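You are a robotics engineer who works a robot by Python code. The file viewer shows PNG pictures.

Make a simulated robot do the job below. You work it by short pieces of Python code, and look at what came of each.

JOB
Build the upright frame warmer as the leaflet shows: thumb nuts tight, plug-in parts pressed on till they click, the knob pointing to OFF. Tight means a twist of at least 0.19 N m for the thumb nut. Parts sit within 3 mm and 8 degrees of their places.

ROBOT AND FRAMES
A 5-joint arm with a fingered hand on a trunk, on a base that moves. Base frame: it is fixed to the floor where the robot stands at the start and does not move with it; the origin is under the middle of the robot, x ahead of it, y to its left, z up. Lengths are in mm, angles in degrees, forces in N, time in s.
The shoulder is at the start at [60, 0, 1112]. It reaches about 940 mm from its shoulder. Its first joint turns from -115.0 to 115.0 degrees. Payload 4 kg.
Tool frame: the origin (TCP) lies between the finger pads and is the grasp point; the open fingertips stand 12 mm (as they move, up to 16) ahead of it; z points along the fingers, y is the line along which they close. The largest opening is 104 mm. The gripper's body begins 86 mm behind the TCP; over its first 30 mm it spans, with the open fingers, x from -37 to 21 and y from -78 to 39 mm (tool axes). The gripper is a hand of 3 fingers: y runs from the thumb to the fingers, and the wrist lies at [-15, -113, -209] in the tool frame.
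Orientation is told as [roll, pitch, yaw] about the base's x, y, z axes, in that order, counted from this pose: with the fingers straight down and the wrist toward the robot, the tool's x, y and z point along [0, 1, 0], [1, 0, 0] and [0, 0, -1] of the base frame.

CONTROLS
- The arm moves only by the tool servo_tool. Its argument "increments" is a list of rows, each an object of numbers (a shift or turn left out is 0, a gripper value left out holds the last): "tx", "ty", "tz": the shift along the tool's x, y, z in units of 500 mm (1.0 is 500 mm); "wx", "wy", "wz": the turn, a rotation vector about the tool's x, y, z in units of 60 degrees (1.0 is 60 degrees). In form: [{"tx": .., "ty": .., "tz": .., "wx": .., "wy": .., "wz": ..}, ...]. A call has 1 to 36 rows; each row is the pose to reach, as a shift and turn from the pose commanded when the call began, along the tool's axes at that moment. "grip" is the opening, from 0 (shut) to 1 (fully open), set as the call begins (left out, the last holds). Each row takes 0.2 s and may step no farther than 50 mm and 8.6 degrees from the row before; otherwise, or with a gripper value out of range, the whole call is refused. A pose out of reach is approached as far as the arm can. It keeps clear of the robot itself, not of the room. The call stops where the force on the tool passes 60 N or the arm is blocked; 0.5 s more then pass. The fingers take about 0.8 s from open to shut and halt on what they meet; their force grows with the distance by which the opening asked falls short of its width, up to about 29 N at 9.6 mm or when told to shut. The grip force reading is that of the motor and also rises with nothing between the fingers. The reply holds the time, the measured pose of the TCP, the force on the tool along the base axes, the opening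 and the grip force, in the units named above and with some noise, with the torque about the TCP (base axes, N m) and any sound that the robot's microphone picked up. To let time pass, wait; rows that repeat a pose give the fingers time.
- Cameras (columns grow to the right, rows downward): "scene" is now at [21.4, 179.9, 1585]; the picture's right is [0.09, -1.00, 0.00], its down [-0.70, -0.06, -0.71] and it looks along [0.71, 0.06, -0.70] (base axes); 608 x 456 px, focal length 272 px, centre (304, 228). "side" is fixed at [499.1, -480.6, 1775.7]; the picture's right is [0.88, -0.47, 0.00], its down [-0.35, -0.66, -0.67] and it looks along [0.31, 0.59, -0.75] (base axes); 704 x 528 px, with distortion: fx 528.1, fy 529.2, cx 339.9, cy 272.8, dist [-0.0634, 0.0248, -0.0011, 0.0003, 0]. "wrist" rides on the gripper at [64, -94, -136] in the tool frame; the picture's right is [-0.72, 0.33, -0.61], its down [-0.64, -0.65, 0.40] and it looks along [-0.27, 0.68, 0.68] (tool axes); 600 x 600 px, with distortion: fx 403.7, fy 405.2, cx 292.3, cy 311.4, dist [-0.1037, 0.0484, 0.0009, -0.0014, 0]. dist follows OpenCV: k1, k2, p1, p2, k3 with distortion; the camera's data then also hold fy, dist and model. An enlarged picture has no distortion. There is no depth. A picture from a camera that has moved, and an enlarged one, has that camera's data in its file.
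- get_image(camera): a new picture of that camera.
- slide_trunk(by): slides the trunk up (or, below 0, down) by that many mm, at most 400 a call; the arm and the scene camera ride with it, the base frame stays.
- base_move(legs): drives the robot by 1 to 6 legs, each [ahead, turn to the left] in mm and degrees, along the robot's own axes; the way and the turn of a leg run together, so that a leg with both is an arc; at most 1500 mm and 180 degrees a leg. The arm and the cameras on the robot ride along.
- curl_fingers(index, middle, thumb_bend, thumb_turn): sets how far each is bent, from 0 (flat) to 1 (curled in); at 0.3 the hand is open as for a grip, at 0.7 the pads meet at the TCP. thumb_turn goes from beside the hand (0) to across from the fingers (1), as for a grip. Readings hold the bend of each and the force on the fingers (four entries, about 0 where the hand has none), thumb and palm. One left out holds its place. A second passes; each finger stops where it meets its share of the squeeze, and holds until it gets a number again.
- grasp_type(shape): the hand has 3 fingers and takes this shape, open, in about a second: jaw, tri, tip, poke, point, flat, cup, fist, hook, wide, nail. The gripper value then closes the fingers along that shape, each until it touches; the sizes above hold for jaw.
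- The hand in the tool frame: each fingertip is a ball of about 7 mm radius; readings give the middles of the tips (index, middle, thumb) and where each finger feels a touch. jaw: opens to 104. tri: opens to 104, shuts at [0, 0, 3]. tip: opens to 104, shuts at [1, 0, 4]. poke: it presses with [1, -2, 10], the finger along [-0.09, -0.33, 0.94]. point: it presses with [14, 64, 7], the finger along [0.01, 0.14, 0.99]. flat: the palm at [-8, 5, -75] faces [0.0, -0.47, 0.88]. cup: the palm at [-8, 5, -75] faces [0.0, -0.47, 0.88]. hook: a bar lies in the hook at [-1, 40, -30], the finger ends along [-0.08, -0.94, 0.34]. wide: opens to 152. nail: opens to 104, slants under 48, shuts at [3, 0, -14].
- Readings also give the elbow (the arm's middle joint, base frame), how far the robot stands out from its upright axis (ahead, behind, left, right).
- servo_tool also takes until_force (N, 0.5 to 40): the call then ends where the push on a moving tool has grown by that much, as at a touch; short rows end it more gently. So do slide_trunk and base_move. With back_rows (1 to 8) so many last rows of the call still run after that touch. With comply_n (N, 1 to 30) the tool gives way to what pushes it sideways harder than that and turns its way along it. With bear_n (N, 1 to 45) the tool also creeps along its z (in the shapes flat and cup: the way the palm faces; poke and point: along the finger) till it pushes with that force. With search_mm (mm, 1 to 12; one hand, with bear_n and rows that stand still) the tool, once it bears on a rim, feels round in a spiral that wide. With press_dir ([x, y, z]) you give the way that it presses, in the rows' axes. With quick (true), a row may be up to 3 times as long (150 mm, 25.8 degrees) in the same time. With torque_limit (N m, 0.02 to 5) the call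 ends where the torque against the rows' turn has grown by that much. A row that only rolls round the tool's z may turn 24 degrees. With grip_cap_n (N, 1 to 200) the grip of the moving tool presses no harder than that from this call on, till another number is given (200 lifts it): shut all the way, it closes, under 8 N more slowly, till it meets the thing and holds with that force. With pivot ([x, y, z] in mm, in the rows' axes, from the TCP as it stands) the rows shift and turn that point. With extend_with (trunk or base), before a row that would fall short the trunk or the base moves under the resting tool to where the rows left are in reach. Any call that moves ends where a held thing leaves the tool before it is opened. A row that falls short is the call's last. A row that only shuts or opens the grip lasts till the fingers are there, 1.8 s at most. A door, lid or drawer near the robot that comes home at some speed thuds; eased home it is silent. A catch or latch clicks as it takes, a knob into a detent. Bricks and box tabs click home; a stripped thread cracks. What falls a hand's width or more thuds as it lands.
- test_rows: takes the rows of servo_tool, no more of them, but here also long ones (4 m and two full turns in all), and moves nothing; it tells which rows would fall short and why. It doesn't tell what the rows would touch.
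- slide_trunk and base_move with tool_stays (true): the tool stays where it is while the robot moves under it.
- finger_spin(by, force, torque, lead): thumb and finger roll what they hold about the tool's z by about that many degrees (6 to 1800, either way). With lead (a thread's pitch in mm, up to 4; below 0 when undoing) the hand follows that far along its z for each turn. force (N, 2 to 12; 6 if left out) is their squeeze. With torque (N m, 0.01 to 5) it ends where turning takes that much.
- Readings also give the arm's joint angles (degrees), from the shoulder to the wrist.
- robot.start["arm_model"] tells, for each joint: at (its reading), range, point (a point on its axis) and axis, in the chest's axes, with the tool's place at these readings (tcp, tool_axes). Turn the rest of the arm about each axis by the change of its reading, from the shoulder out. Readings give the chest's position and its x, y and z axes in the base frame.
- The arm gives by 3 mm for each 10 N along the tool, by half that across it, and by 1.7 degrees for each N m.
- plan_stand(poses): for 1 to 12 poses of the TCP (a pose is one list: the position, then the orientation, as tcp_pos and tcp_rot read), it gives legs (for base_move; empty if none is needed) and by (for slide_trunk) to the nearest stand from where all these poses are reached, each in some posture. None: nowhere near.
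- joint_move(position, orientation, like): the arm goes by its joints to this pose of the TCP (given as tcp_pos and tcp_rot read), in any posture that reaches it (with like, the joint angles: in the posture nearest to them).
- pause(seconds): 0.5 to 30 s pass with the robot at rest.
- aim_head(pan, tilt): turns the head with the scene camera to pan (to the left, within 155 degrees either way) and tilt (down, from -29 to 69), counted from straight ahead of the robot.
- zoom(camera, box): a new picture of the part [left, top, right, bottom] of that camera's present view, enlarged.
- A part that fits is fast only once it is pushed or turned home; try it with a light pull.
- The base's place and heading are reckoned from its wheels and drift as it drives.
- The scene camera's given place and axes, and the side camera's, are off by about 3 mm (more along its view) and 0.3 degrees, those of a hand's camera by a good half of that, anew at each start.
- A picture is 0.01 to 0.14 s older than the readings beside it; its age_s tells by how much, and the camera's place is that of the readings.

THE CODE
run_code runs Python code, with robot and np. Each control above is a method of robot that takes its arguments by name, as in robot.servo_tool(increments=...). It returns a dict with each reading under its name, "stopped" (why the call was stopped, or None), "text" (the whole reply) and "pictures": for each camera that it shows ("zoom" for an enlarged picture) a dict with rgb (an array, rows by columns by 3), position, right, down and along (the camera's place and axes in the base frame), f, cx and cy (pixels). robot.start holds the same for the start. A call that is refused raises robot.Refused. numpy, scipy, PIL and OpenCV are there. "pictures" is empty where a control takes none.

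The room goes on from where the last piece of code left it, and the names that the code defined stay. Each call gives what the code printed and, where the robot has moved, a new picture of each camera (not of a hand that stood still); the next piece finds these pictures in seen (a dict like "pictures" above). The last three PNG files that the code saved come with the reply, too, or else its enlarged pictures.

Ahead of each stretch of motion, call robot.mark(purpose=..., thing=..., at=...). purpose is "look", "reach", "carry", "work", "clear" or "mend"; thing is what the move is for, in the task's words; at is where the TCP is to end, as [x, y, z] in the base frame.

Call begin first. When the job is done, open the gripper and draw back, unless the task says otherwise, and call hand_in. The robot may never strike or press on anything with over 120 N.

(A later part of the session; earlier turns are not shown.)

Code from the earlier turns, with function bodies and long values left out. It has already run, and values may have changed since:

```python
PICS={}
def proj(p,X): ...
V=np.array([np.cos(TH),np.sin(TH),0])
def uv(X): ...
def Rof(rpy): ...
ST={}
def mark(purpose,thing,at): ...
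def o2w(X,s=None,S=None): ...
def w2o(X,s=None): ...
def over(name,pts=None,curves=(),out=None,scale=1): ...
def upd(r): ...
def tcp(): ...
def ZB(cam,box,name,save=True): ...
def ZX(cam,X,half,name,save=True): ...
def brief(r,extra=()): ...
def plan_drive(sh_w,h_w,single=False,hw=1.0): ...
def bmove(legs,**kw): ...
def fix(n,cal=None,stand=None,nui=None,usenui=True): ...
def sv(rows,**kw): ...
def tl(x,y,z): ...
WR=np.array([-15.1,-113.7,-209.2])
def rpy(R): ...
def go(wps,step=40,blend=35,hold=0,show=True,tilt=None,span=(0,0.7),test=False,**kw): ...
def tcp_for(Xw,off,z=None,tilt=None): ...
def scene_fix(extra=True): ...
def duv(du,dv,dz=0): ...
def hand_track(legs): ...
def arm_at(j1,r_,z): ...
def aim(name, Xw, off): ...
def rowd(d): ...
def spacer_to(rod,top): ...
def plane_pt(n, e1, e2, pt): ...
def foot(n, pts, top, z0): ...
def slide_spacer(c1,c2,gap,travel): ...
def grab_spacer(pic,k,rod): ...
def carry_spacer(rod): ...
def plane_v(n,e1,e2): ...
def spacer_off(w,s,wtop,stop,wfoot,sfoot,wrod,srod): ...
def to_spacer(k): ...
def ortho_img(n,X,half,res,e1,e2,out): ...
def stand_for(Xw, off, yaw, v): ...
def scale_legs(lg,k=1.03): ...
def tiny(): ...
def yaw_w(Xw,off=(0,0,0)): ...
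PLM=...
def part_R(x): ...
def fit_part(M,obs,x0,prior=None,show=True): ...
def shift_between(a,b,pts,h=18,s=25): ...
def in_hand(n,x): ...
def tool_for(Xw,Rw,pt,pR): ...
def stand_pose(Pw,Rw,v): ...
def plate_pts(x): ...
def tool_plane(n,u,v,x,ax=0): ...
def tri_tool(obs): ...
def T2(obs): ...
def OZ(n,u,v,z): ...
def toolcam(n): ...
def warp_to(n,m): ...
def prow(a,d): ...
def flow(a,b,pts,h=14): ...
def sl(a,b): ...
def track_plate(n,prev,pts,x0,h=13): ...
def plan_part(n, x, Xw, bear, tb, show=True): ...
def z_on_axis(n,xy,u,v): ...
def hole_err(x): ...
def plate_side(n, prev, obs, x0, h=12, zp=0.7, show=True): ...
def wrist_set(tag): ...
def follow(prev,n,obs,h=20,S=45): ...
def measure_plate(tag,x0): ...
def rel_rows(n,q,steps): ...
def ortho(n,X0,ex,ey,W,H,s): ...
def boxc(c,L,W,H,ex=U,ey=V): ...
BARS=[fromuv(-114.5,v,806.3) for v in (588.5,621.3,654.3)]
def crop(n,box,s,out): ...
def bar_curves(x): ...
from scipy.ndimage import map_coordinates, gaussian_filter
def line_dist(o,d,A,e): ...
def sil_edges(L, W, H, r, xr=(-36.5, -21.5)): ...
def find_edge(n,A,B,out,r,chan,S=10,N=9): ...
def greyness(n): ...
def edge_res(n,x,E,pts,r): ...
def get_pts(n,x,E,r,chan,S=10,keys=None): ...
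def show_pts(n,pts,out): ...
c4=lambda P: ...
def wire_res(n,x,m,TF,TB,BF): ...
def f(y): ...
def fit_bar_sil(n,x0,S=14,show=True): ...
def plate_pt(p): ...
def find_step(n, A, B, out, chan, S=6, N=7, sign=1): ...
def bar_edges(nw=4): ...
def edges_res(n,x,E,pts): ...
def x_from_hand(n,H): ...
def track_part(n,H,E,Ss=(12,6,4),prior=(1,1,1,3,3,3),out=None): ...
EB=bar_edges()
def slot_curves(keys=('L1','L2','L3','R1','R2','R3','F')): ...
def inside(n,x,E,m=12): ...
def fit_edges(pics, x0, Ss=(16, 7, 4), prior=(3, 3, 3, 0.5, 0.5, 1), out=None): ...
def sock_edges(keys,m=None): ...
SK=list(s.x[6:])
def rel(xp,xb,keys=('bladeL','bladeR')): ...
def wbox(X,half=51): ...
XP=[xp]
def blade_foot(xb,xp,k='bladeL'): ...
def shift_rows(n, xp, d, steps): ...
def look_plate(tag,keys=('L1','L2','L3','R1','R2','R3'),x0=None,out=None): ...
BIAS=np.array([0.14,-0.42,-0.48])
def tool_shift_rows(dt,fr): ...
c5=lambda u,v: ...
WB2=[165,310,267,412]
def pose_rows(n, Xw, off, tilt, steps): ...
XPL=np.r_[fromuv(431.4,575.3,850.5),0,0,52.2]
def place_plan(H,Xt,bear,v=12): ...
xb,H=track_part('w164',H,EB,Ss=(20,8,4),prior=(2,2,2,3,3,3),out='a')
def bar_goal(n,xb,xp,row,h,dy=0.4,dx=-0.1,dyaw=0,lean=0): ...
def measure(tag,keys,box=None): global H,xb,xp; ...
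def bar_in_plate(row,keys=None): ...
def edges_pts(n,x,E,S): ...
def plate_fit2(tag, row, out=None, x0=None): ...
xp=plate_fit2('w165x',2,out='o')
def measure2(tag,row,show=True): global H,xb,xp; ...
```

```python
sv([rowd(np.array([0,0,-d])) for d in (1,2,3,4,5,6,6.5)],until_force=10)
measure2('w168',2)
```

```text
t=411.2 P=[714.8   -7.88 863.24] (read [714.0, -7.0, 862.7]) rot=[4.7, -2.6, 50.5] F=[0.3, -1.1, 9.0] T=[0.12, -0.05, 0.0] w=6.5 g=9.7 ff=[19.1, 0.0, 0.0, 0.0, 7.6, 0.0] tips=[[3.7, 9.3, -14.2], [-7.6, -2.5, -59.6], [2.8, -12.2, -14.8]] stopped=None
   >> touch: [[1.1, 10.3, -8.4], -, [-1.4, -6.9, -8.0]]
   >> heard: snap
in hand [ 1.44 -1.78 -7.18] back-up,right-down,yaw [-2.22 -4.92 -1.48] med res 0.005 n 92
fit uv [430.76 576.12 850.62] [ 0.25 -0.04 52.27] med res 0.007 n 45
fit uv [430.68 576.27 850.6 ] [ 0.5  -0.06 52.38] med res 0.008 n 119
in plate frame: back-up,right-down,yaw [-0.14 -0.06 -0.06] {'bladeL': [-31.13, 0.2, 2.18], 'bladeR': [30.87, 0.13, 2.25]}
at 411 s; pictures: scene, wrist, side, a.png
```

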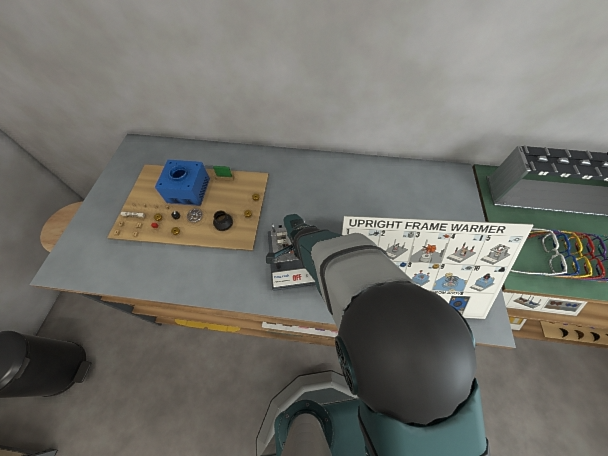

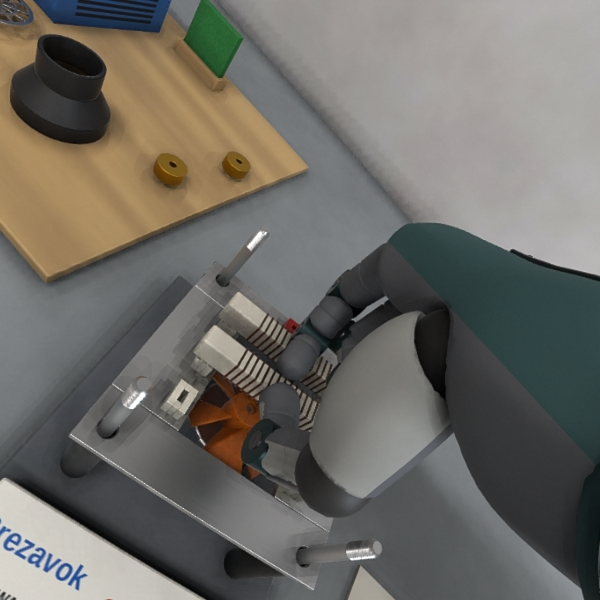

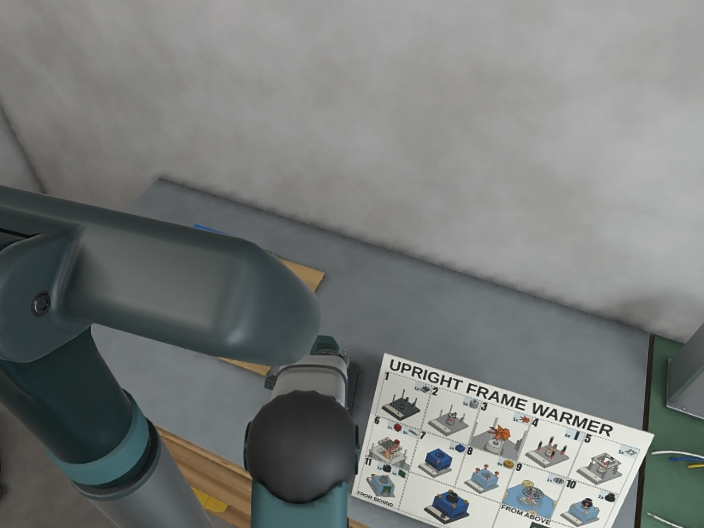

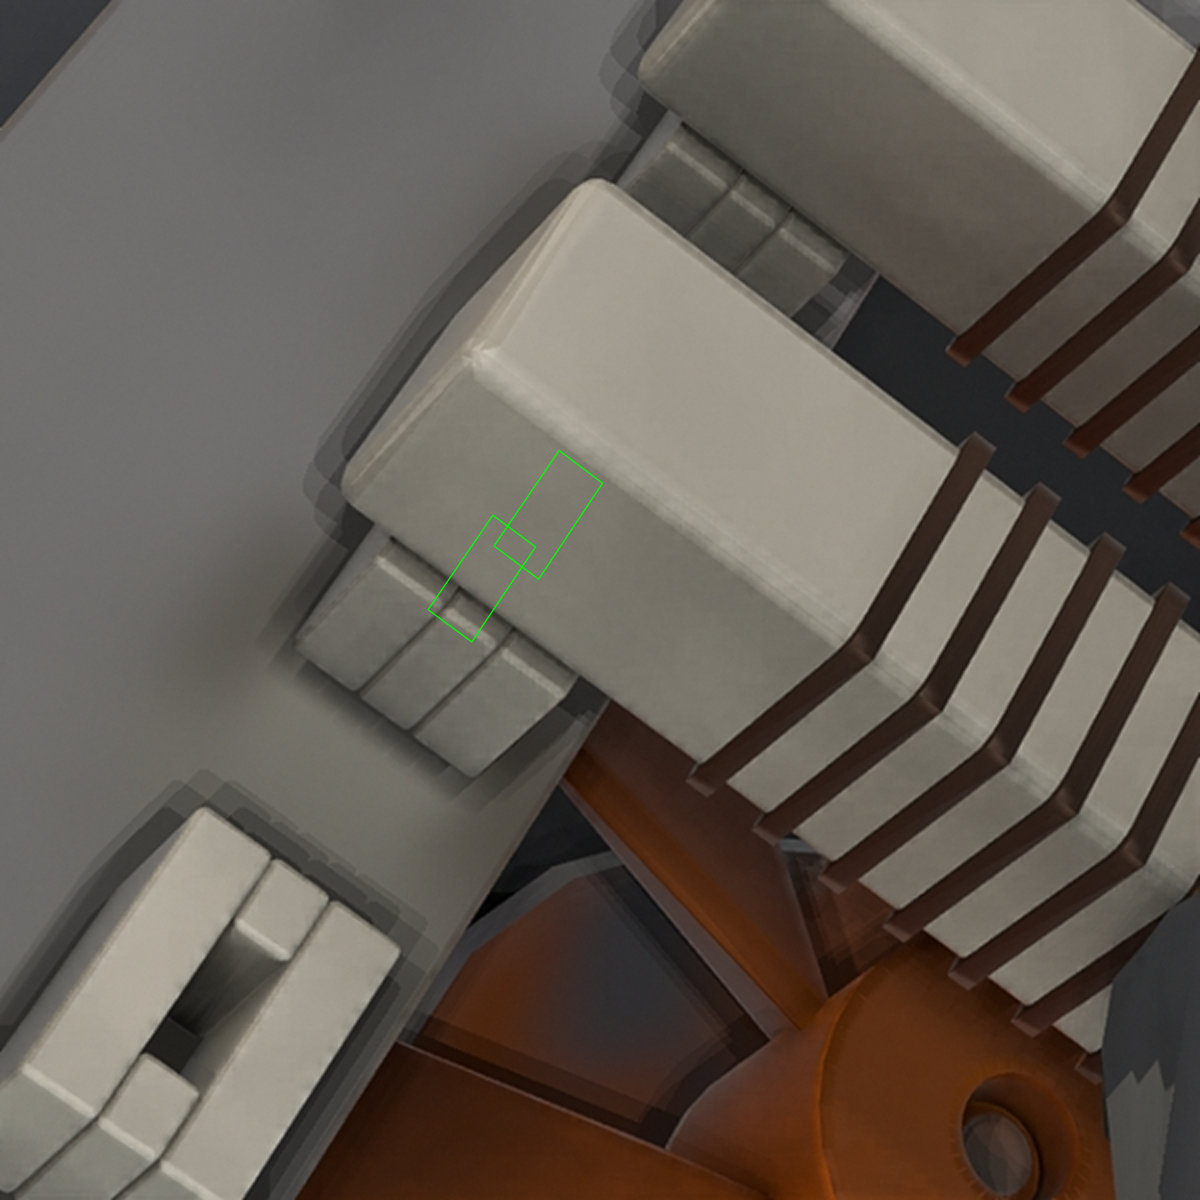

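```python
sv([rowd(np.array([0,0,d])) for d in (2,4,5.6,5.6,5.6)])
measure2('w169',2,show=False); tiny()
```

```text
t=412.3 P=[714.87  -7.65 862.49] (read [713.9, -8.0, 863.0]) rot=[4.8, -2.2, 50.5] F=[-1.1, 0.6, 0.1] T=[0.09, -0.04, -0.03] w=5.9 g=9.2 ff=[13.0, 0.1, 0.0, 0.0, 5.8, 0.0] tips=[[3.7, 9.3, -14.2], [-7.6, -2.5, -59.6], [2.8, -12.2, -14.8]] stopped=None
   >> mean force: [0.72, 1.01, 0.68]
   >> touch: [[0.9, 10.1, -9.0], -, [-1.2, -7.6, -8.1]]
in hand [ 1.48 -1.67 -6.82] back-up,right-down,yaw [-1.91 -4.84 -1.87] med res 0.004 n 92
fit uv [430.42 576.52 849.42] [ 0.21  0.   51.9 ] med res 0.006 n 45
fit uv [430.39 576.6  849.49] [ 0.46 -0.04 51.96] med res 0.008 n 119
in plate frame: back-up,right-down,yaw [-0.19 -0.03 -0.06] {'bladeL': [-31.13, 0.18, 2.23], 'bladeR': [30.87, 0.11, 2.26]}
at 412 s; pictures: scene, wrist, side, t.png
```

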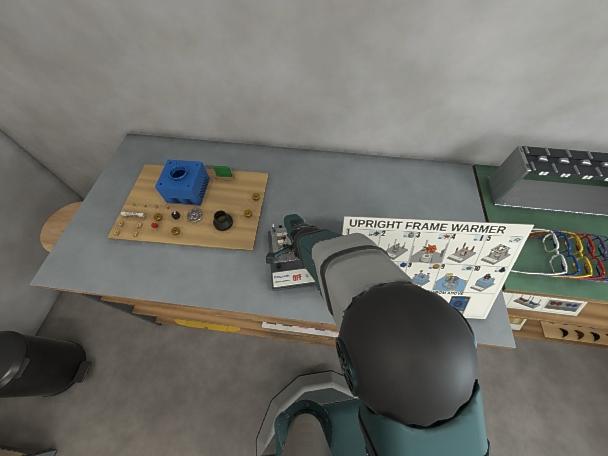

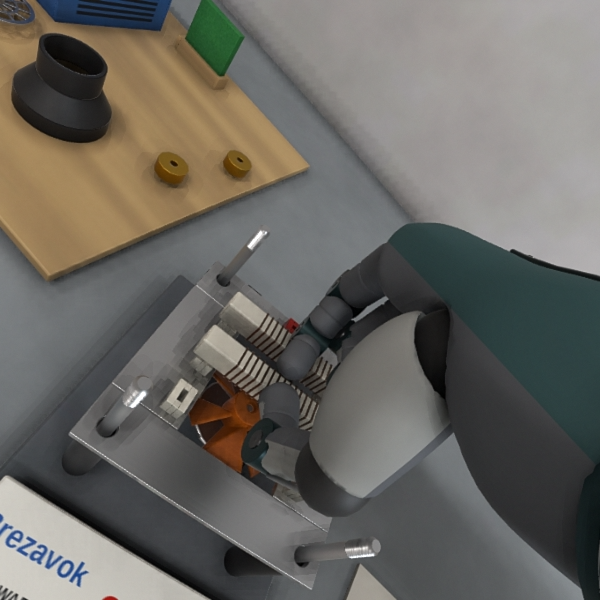

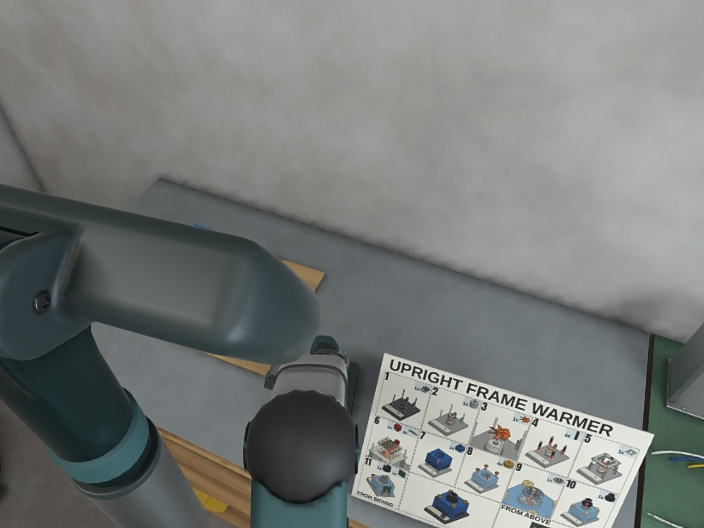

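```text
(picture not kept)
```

```python
mark('clear','heater bar',tcp()+[0,0,52])
P1=tcp()+[0,0,54]
go([tcp()+[0,0,3],P1],step=14,blend=5,tilt=[0,-4],span=(0.3,1),grip=0.1)
ZB('wrist',[90,330,330,570],'w170v')
NOFF=np.array([-0.5,-1.6,-7.25])
Rw=Rof([0,-4,39.2]); sh=stand_pose(BARS[2]-Rw@NOFF,Rw,15); print(uv(sh))
lg=plan_drive(sh,-58.5); print(hand_track(lg),ST['joint angles'])
```

```text
t=413.8 P=[713.73  -8.98 919.41] (read [713.1, -9.0, 920.4]) rot=[-0.2, -3.9, 57.2] F=[0.2, 0.4, 0.8] T=[-0.03, 0.01, 0.0] w=11.7 g=0.0 ff=[0.0, 0.1, 0.1, 0.1, 0.1, 0.1] tips=[[3.9, 13.0, -14.1], [-9.0, -3.7, -48.5], [2.8, -14.5, -16.1]] stopped=None
   err [-1.14 -1.33  2.92]
[-94.32  15.     0.  ]
legs [[-384.3, -19.95], [-384.3, -0.69]] end heading -61.6 centre uv [-153.87   22.56] max v 22.6
[[ 388.  572.]
 [ 344.  571.]
 [ 300.  574.]
 [ 257.  580.]
 [ 163.  591.]
 [  70.  602.]
 [ -24.  614.]
 [-117.  626.]] [-98.0, 35.2, 0.0, 104.7, 0.0, -0.9, -0.3]
at 414 s; pictures: scene, wrist, side, w170v.png
```

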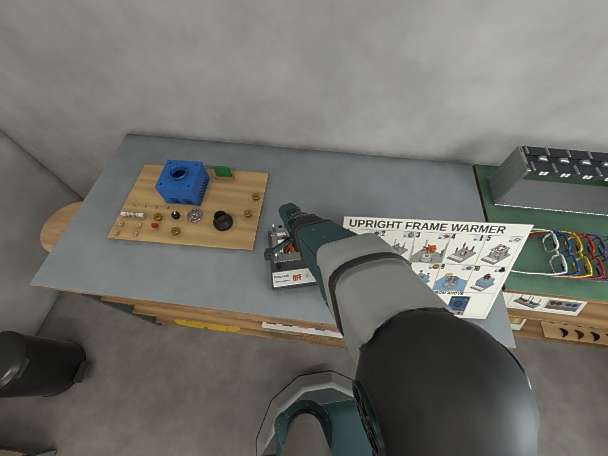

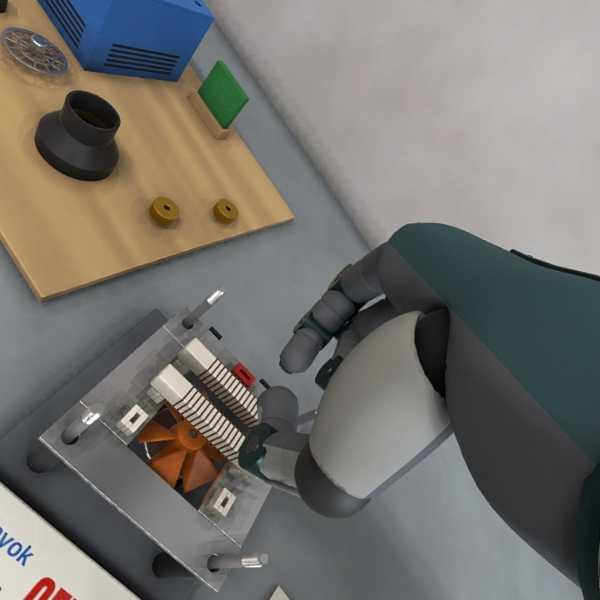

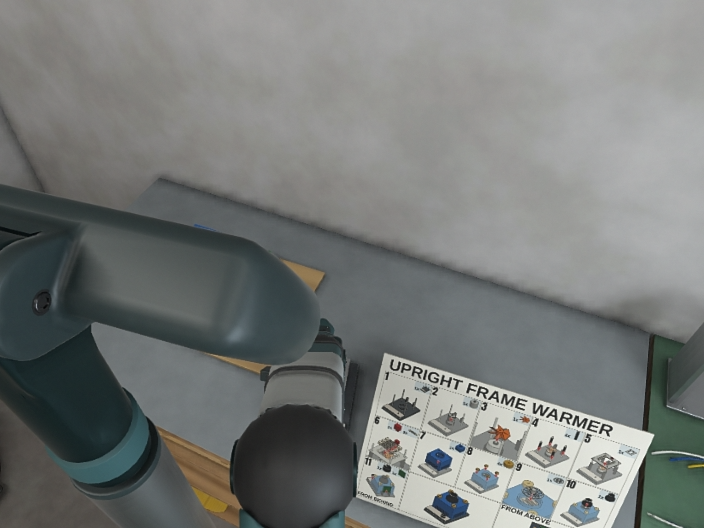

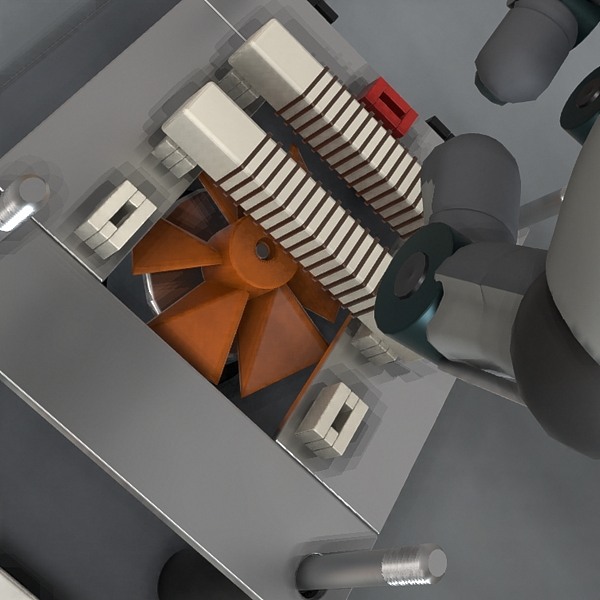

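```python
mark('reach','heater bar',w2o(BARS[2])-[0,0,7])
bmove(lg); scene_fix()
print('yaw at bar',yaw_w(BARS[2],NOFF),'hand uv',uv(o2w(tcp())))
Ph=tcp_for(BARS[2]+V*0.7+[0,0,9],NOFF); print(Ph)
go([Ph+[0,0,30],Ph],step=25,blend=25,hold=2)
ZB('wrist',[158,318,260,420],'w171',False)
def coarse_bar(n,x0,R_=5):
    q=fix(n); im=gaussian_filter(PICS[n]['rgb'].astype(float),(1.5,1.5,0)); g_=im[...,2]-0.55*im[...,0]; R=part_R(x0)
    g=np.array([(dx,dy,0) for dx in np.arange(-R_,R_+.1,.25) for dy in np.arange(-R_,R_+.1,.25)]); sc=np.zeros(len(g))
    for k in ('TB','BF','LB','LBo'):
        A,B,o_,r=EB[k]; A,B,o_=map(lambda a:np.array(a,float),(A,B,o_))
        for t in (.1,.5,.9):
            X=A+(B-A)*t; nn=np.cross(x0[:3]+R@X-q['position'],R@(B-A)); nn/=np.linalg.norm(nn); nn*=np.sign(nn@(R@o_))
            pa=proj(q,x0[:3]+(X+g)@R.T+nn*(r-.35)); pb=proj(q,x0[:3]+(X+g)@R.T+nn*(r+.35))
            sc+=map_coordinates(g_,[pa[:,1],pa[:,0]],order=1,mode='nearest')-map_coordinates(g_,[pb[:,1],pb[:,0]],order=1,mode='nearest')
    x=x0.copy(); x[:3]+=R@g[sc.argmax()]; return x
x0=coarse_bar('w171',np.r_[BARS[2],0,0,38.7])
xb,H=track_part('w171',in_hand('w171',x0),EB,prior=(2,2,2,1,.5,2),out='a'); print(uv(xb[:3]),xb[3:],H[0]+BIAS)
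```

```text
t=418.5 P=[453.77 445.01 918.68] (read [454.2, 446.6, 918.4]) rot=[0.0, -3.9, 35.4] F=[0.2, 0.2, 0.2] T=[0.0, -0.03, 0.01] w=11.7 g=0.0 ff=[0.0, 0.0, 0.1, 0.0, 0.0, 0.0] tips=[[3.9, 13.0, -14.1], [-9.0, -3.7, -48.5], [2.8, -14.5, -16.1]] stopped=None joint angles=[-97.9, 35.3, 0.0, 104.6, 0.0, -0.8, -0.2] robot x, y, heading=[-64.8, 133.9, -62.9]
   shoulder uv [ -78.73   19.   1112.82] heading -62.709789387841596
stand [-22.32  47.07   3.83] n 16 res {'hFL': 0.4, 'hFR': 0.2, 'grille': 0.5, 'nut4': 0.2, 'hBL': 0.5, 'bBR': 1.0, 'bBL': 0.6, 'fholder': 1.5, 'nut3': 0.3, 'bFR': 0.9, 'Brez': 2.1, 'OFF': 2.3}
   shoulder uv [ -98.02   14.94 1112.82] heading -58.88
yaw at bar 38.86869083082444 hand uv [-116.25  625.4   918.68]
[480.49 462.11 808.18]
t=420.1 P=[480.29 462.83 806.12] (read [478.4, 463.4, 806.5]) rot=[0.4, -4.0, 34.8] F=[-0.7, 0.2, 0.3] T=[-0.01, 0.03, -0.01] w=11.7 g=0.1 ff=[0.0, 0.0, 0.0, 0.0, 0.0, 0.1] tips=[[3.9, 13.0, -14.1], [-9.0, -3.7, -48.5], [2.8, -14.5, -16.1]] stopped=None
   >> mean force: [0.21, 0.13, -0.08]
   err [-0.2   0.72 -2.06]
in hand [-1.86 -0.18  1.31] back-up,right-down,yaw [-3.65 -0.29 -0.01] med res 0.011 n 90
[-113.85  657.26  804.79] [ 0.24 -0.04 38.67] [-1.72 -0.6   0.83]
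at 420 s; pictures: scene, wrist, side, a.png
```

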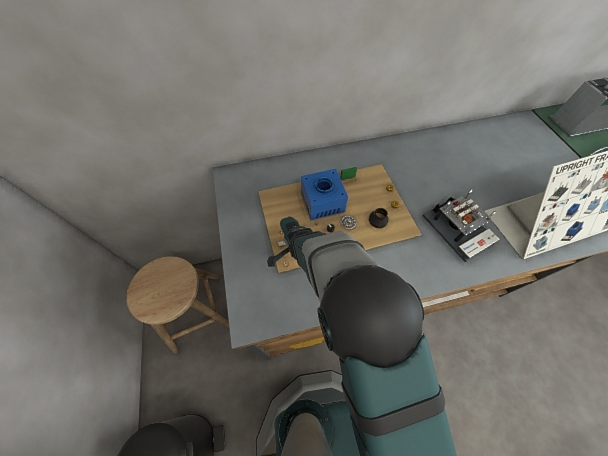

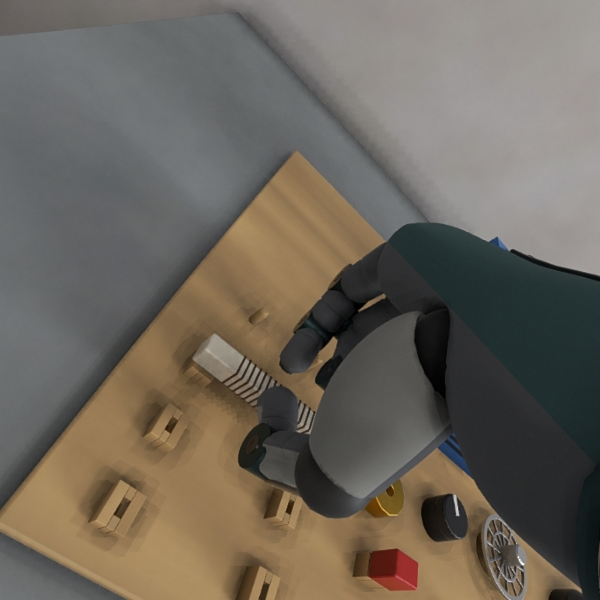

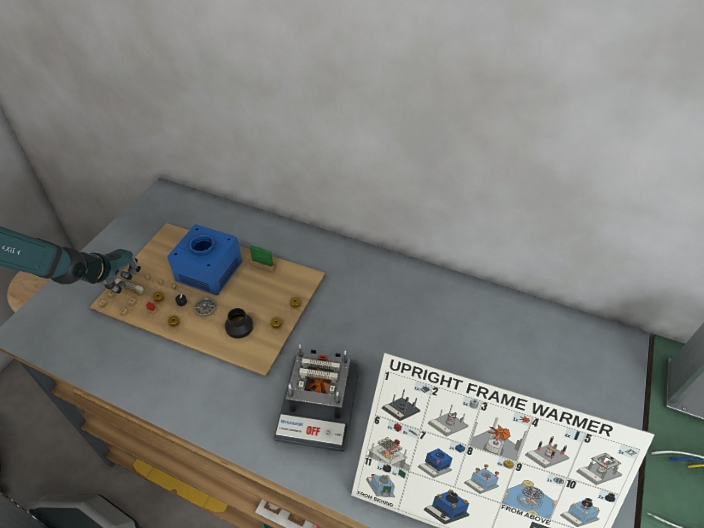

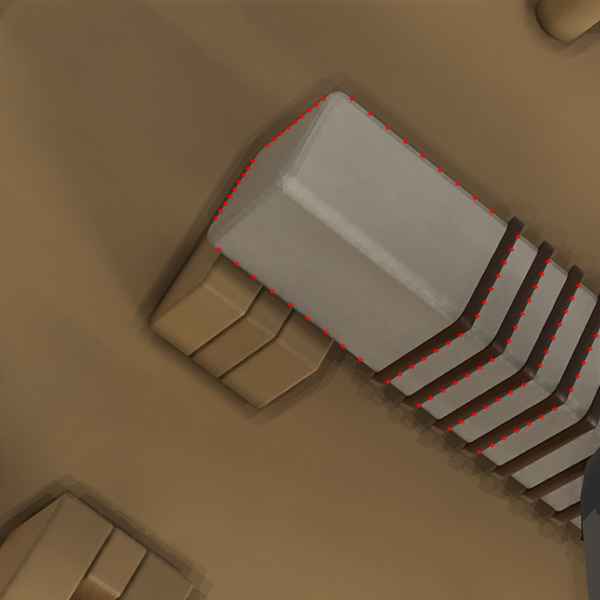

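```python
dt=H[0]+BIAS-NOFF; print(dt)
sv(tool_shift_rows(dt,[.3,.6,.85,1,1,1]),until_force=2)
ZB('wrist',WB2,'w172',False)
xb,H=track_part('w172',in_hand('w172',coarse_bar('w172',xb,2)),EB,prior=(2,2,2,1,.5,2)); print(H[0]+BIAS)
ZB('wrist',[225,320,327,422],'w172b')
```

```text
[-1.22  1.    8.08]
t=421.5 P=[481.66 463.2  800.15] (read [483.1, 462.6, 799.1]) rot=[0.3, -4.0, 34.7] F=[-0.3, 0.9, 0.5] T=[0.01, 0.01, 0.0] w=11.7 g=0.1 ff=[0.0, 0.1, 0.0, 0.0, 0.0, 0.0] tips=[[3.9, 13.0, -14.1], [-9.0, -3.7, -48.5], [2.8, -14.5, -16.1]] stopped=None
   >> mean force: [0.24, 0.06, 0.07]
in hand [ 0.33 -2.09 -6.6 ] back-up,right-down,yaw [-3.73 -0.17  0.1 ] med res 0.009 n 92
[ 0.47 -2.51 -7.08]
at 422 s; pictures: scene, wrist, side, w172b.png
```

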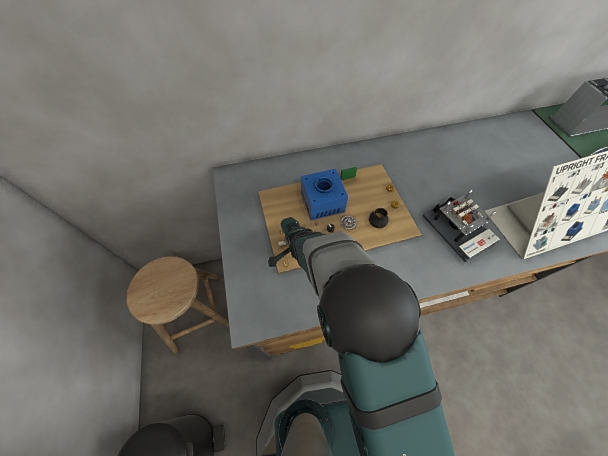

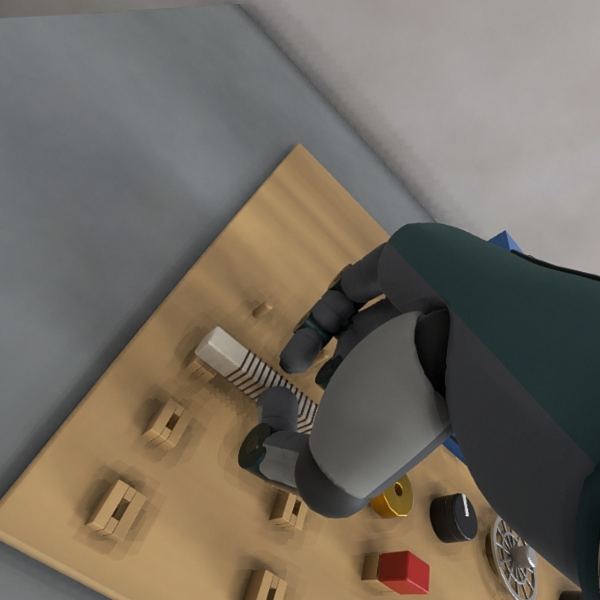

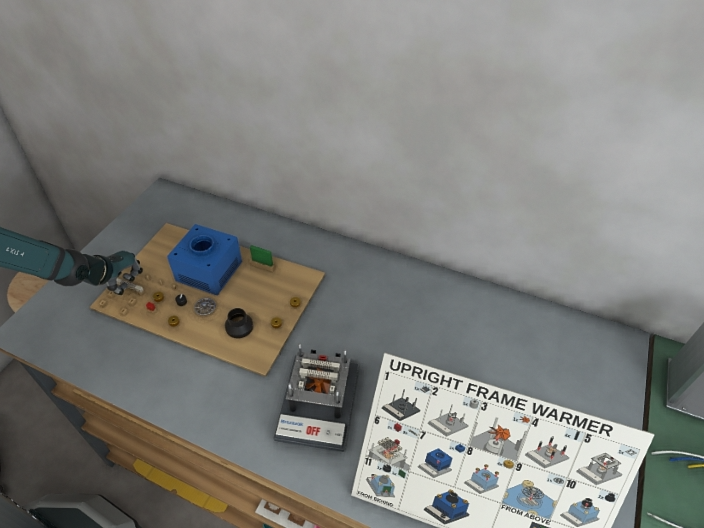

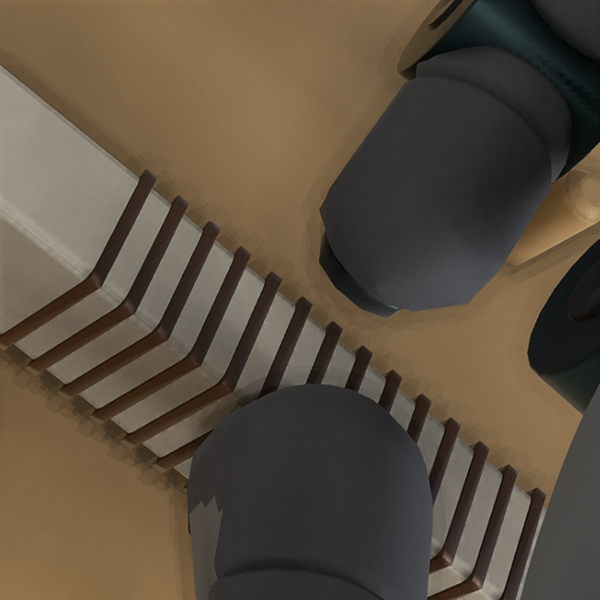

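```python
rows=tool_shift_rows([0.3,-0.6,0.3],[1,1,1,1])
sv(rows,grip=0,grip_cap_n=5)
ZB('wrist',WB2,'w173',False)
xb,H=track_part('w173',H,EB,Ss=(20,8,4),prior=(2,2,2,3,3,3)); print(H[0]+BIAS,xb[3:])
ZB('wrist',[225,320,327,422],'w173b')
```

```text
t=423.7 P=[481.32 461.83 798.52] (read [480.7, 462.7, 798.8]) rot=[0.4, -4.0, 34.7] F=[-0.7, -2.7, 0.6] T=[0.02, 0.01, 0.0] w=5.7 g=4.9 ff=[3.4, 0.0, 0.1, 0.0, 4.3, 0.0] tips=[[3.9, 9.3, -13.3], [-8.7, -4.5, -56.5], [2.2, -12.0, -14.6]] stopped=None
   >> mean force: [0.59, -0.49, 0.76]
   >> touch: [[-0.7, 4.7, -7.7], -, [0.0, -5.2, -7.9]]
in hand [-0.21 -1.5  -6.54] back-up,right-down,yaw [-3.77 -0.25  0.33] med res 0.009 n 91
[-0.07 -1.92 -7.02] [-0.   -0.11 38.85]
at 424 s; pictures: scene, wrist, side, w173b.png
```

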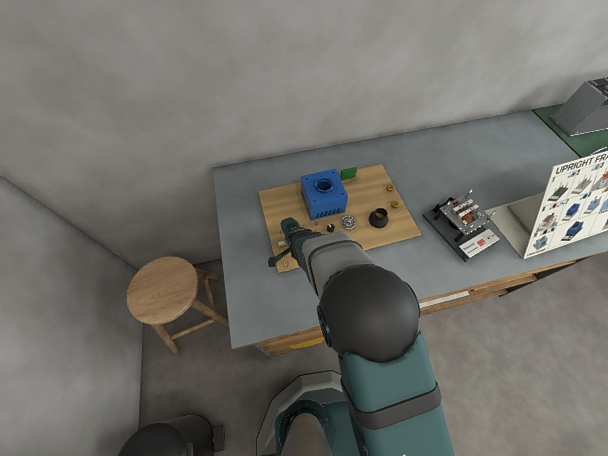

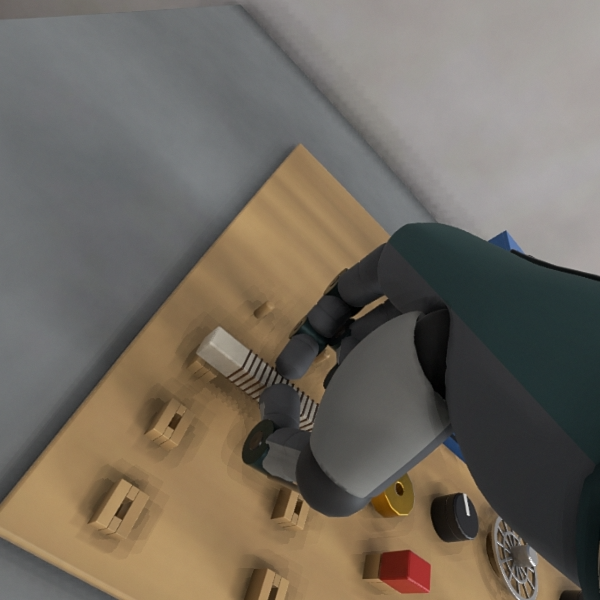

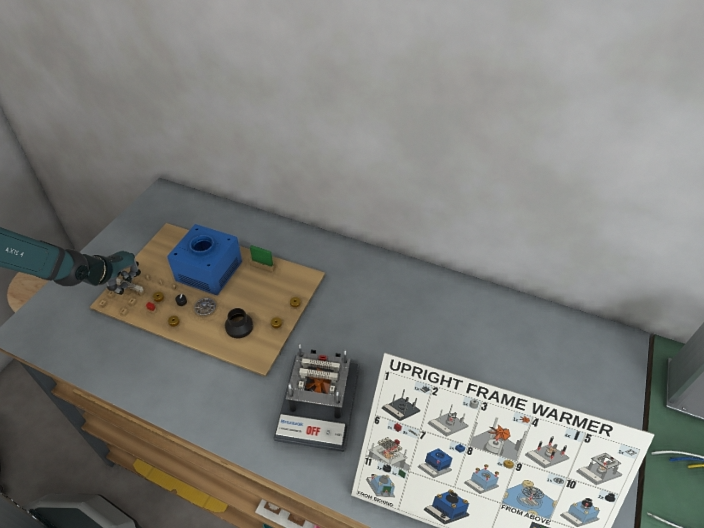

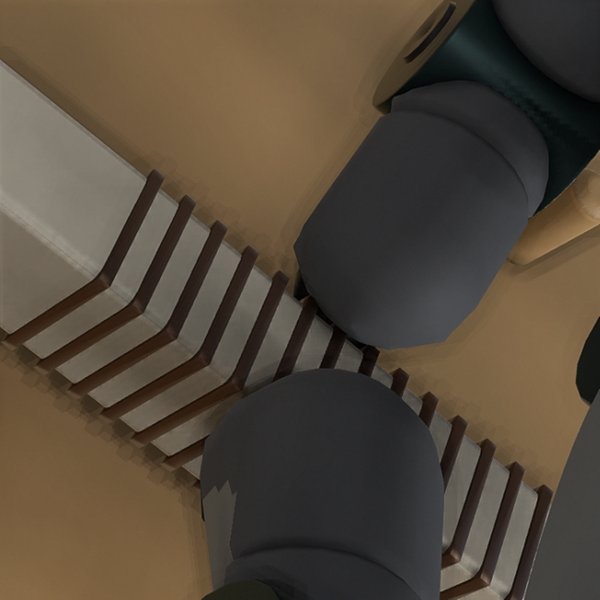

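```python
Xt=XPL[:3]+part_R(XPL)@[0,-23,20]
mark('carry','heater bar',w2o(Xt)-[0,0,7])
sv([rowd(np.array([0,0,z])) for z in (2,5,9,14)])
ZB('wrist',WB2,'w174',False)
xb,H=track_part('w174',H,EB,Ss=(20,8,4),prior=(2,2,2,3,3,3),out='a'); print(H[0]+BIAS,xb[3:])
```

```text
t=424.9 P=[480.22 462.67 812.53] (read [481.5, 464.1, 813.3]) rot=[0.3, -4.0, 34.7] F=[-0.5, -0.8, 0.5] T=[0.04, 0.0, 0.0] w=5.8 g=4.9 ff=[3.7, 0.0, 0.1, 0.0, 3.8, 0.1] tips=[[3.9, 9.1, -14.1], [-8.8, -4.2, -57.5], [3.6, -11.3, -15.6]] stopped=None
   >> touch: [[-0.3, 3.5, -8.0], -, [-0.8, -6.6, -7.1]]
in hand [ 0.06 -1.57 -6.57] back-up,right-down,yaw [-2.51 -3.52 -1.12] med res 0.004 n 92
[ 0.2  -1.99 -7.05] [ 1.39 -3.28 37.36]
at 425 s; pictures: scene, wrist, side, a.png
```

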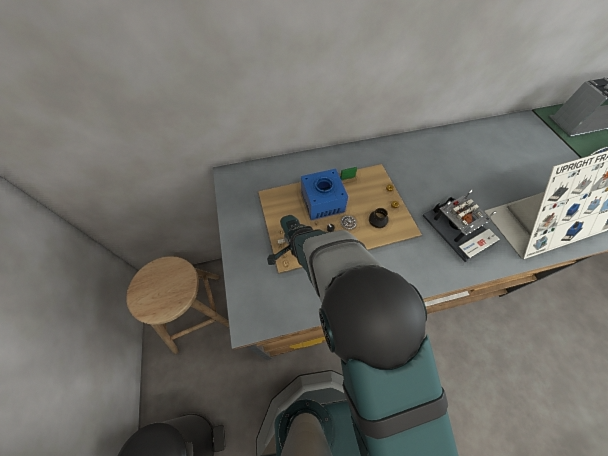

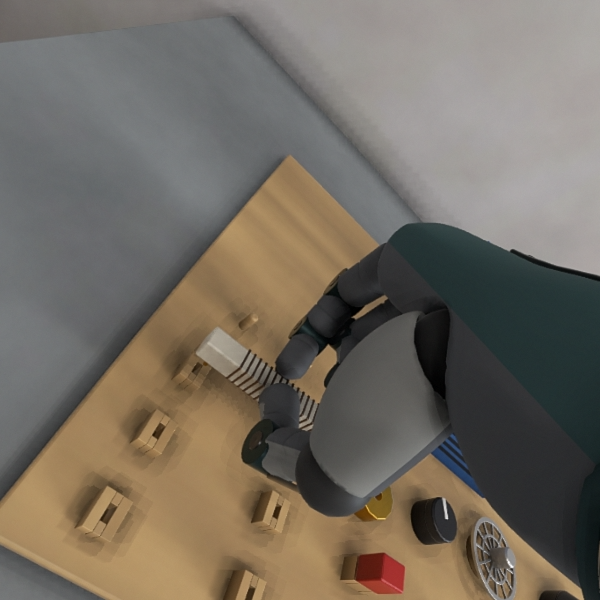

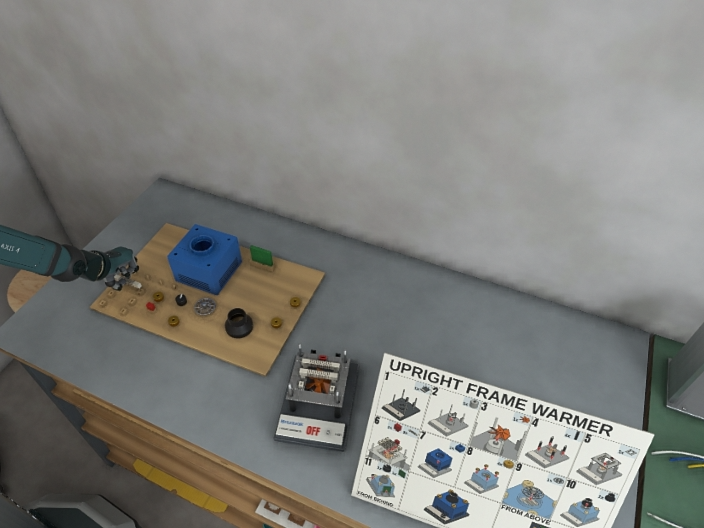

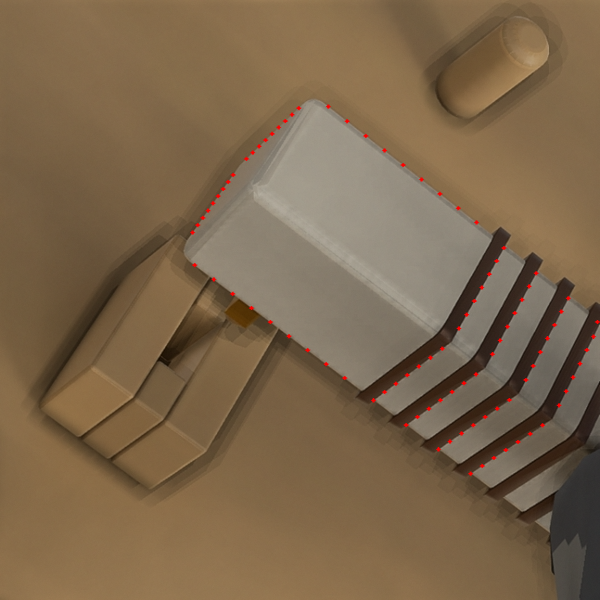

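```python
go([tcp()+[0,0,105]],step=25,grip=0,grip_cap_n=8)
ZB('wrist',WB2,'w175',False)
xb,H=track_part('w175',H,EB,Ss=(20,8,4),prior=(2,2,2,3,3,3),out='a'); print(H[0]+BIAS,xb[3:])
def plan_place(Xt,Rp,H,v=10,j1=98):
    Pw,Rw=tool_for(Xt,Rp,*H); sh=stand_pose(Pw,Rw,v); w=Pw+Rw@WR; az=np.degrees(np.arctan2(*(w-sh)[[1,0]]))
    print('tcp uv',uv(Pw),'rpy',rpy(Rw),'shoulder',uv(sh),'azimuth',az,'reach',np.linalg.norm((Pw-sh)[:2]))
    lg=plan_drive(sh,az-j1); print(hand_track(lg)); return Pw,lg
Pw,lg=plan_place(Xt,part_R(np.r_[0,0,0,1.0,-2.0,52.1]),H,v=0,j1=-ST['joint angles'][0])
```

```text
t=426.5 P=[479.73 463.31 918.22] (read [480.4, 464.0, 917.8]) rot=[-0.1, -4.3, 35.2] F=[-0.5, -0.4, 0.2] T=[0.0, 0.03, -0.01] w=4.5 g=8.4 ff=[5.7, 0.1, 0.0, 0.0, 5.7, 0.0] tips=[[3.6, 9.0, -12.7], [-8.9, -3.4, -58.7], [3.6, -11.3, -15.6]] stopped=None
   >> touch: [[0.0, 3.9, -8.2], -, [-0.5, -7.0, -6.9]]
   err [-0.5   0.64  0.68]
in hand [ 0.09 -1.47 -6.23] back-up,right-down,yaw [-3.87 -7.29 -4.75] med res 0.005 n 92
[ 0.23 -1.89 -6.71] [ 0.66 -7.29 34.1 ]
tcp uv [435.71 554.7  864.44] rpy [ 5.05 -5.   56.77] shoulder [704.87   0.     0.  ] azimuth 62.76807511376261 reach 616.5578496359121
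legs [[406.6, -2.3], [406.6, 26.08]] end heading -39.0 centre uv [647.34 -16.67] max v 23.2
[[ -9. 643.]
 [ 98. 627.]
 [204. 611.]
 [311. 593.]
 [340. 585.]
 [369. 580.]
 [399. 578.]
 [429. 580.]]
at 426 s; pictures: scene, wrist, side, a.png
```

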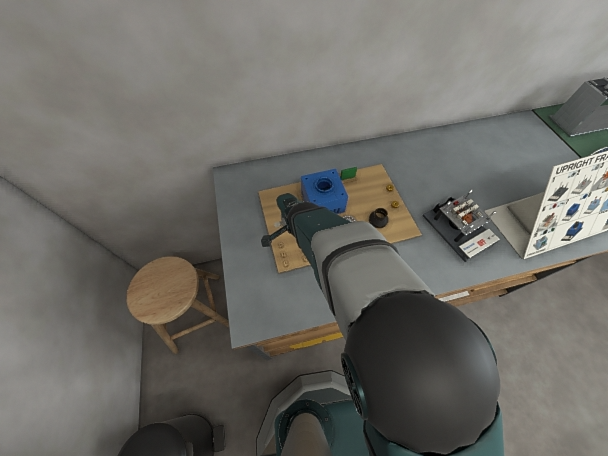

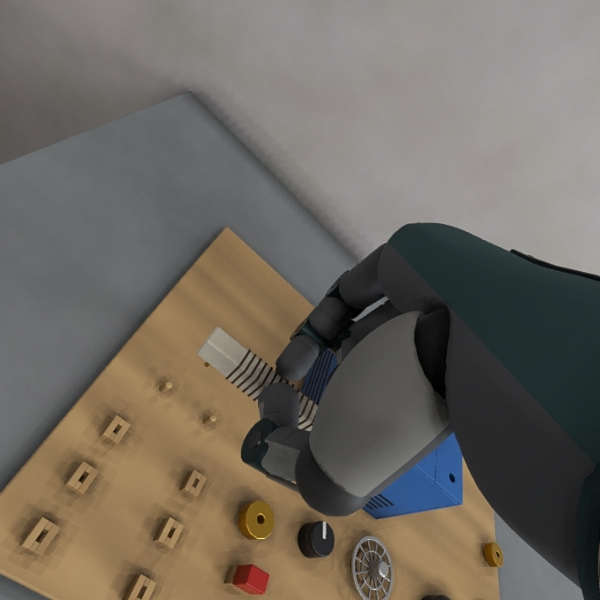

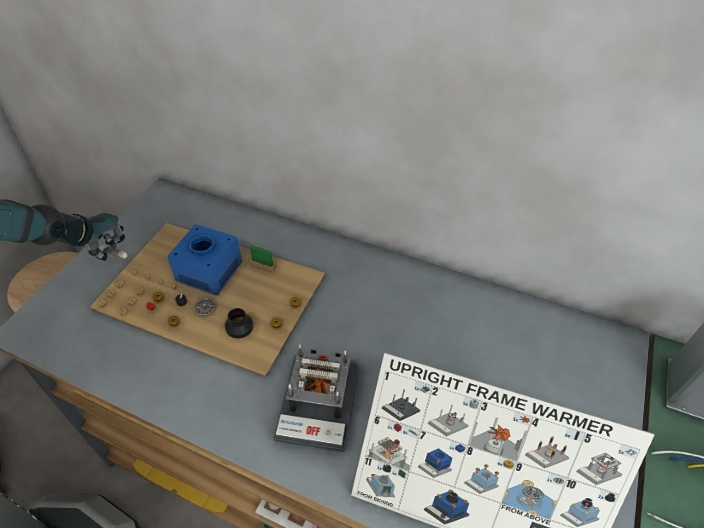

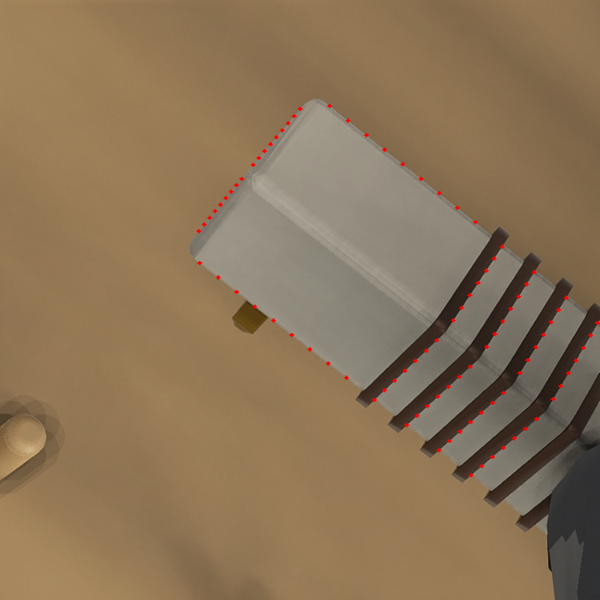

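```python
r=upd(robot.pause(seconds=2)); brief(r)
ZB('wrist',WB2,'w176',False)
xb,H=track_part('w176',H,EB,Ss=(20,8,4),prior=(2,2,2,3,3,3)); print(H[0]+BIAS,xb[3:])
ZB('wrist',[225,320,327,422],'w176b')
ZX('side',o2w(tcp()),58.7,'s176')
```

```text
t=428.5 P=[479.8  463.29 917.89] (read [480.4, 464.0, 917.5]) rot=[-0.1, -4.3, 35.2] F=[0.1, 0.1, -0.5] T=[0.0, 0.0, 0.01] w=4.6 g=7.6 ff=[6.5, 0.1, 0.0, 0.1, 6.6, 0.0] tips=[[3.6, 9.0, -12.7], [-8.9, -3.4, -58.7], [3.6, -11.3, -15.6]] stopped=None
   >> mean force: [0.25, 0.04, -0.37]
   >> touch: [[0.2, 3.2, -8.2], -, [-1.5, -6.9, -6.7]]
in hand [ 0.13 -1.61 -6.2 ] back-up,right-down,yaw [-3.6  -7.31 -4.87] med res 0.004 n 92
[ 0.27 -2.03 -6.68] [ 0.94 -7.3  33.98]
at 428 s; pictures: scene, wrist, side, w176b.png, s176.png
```

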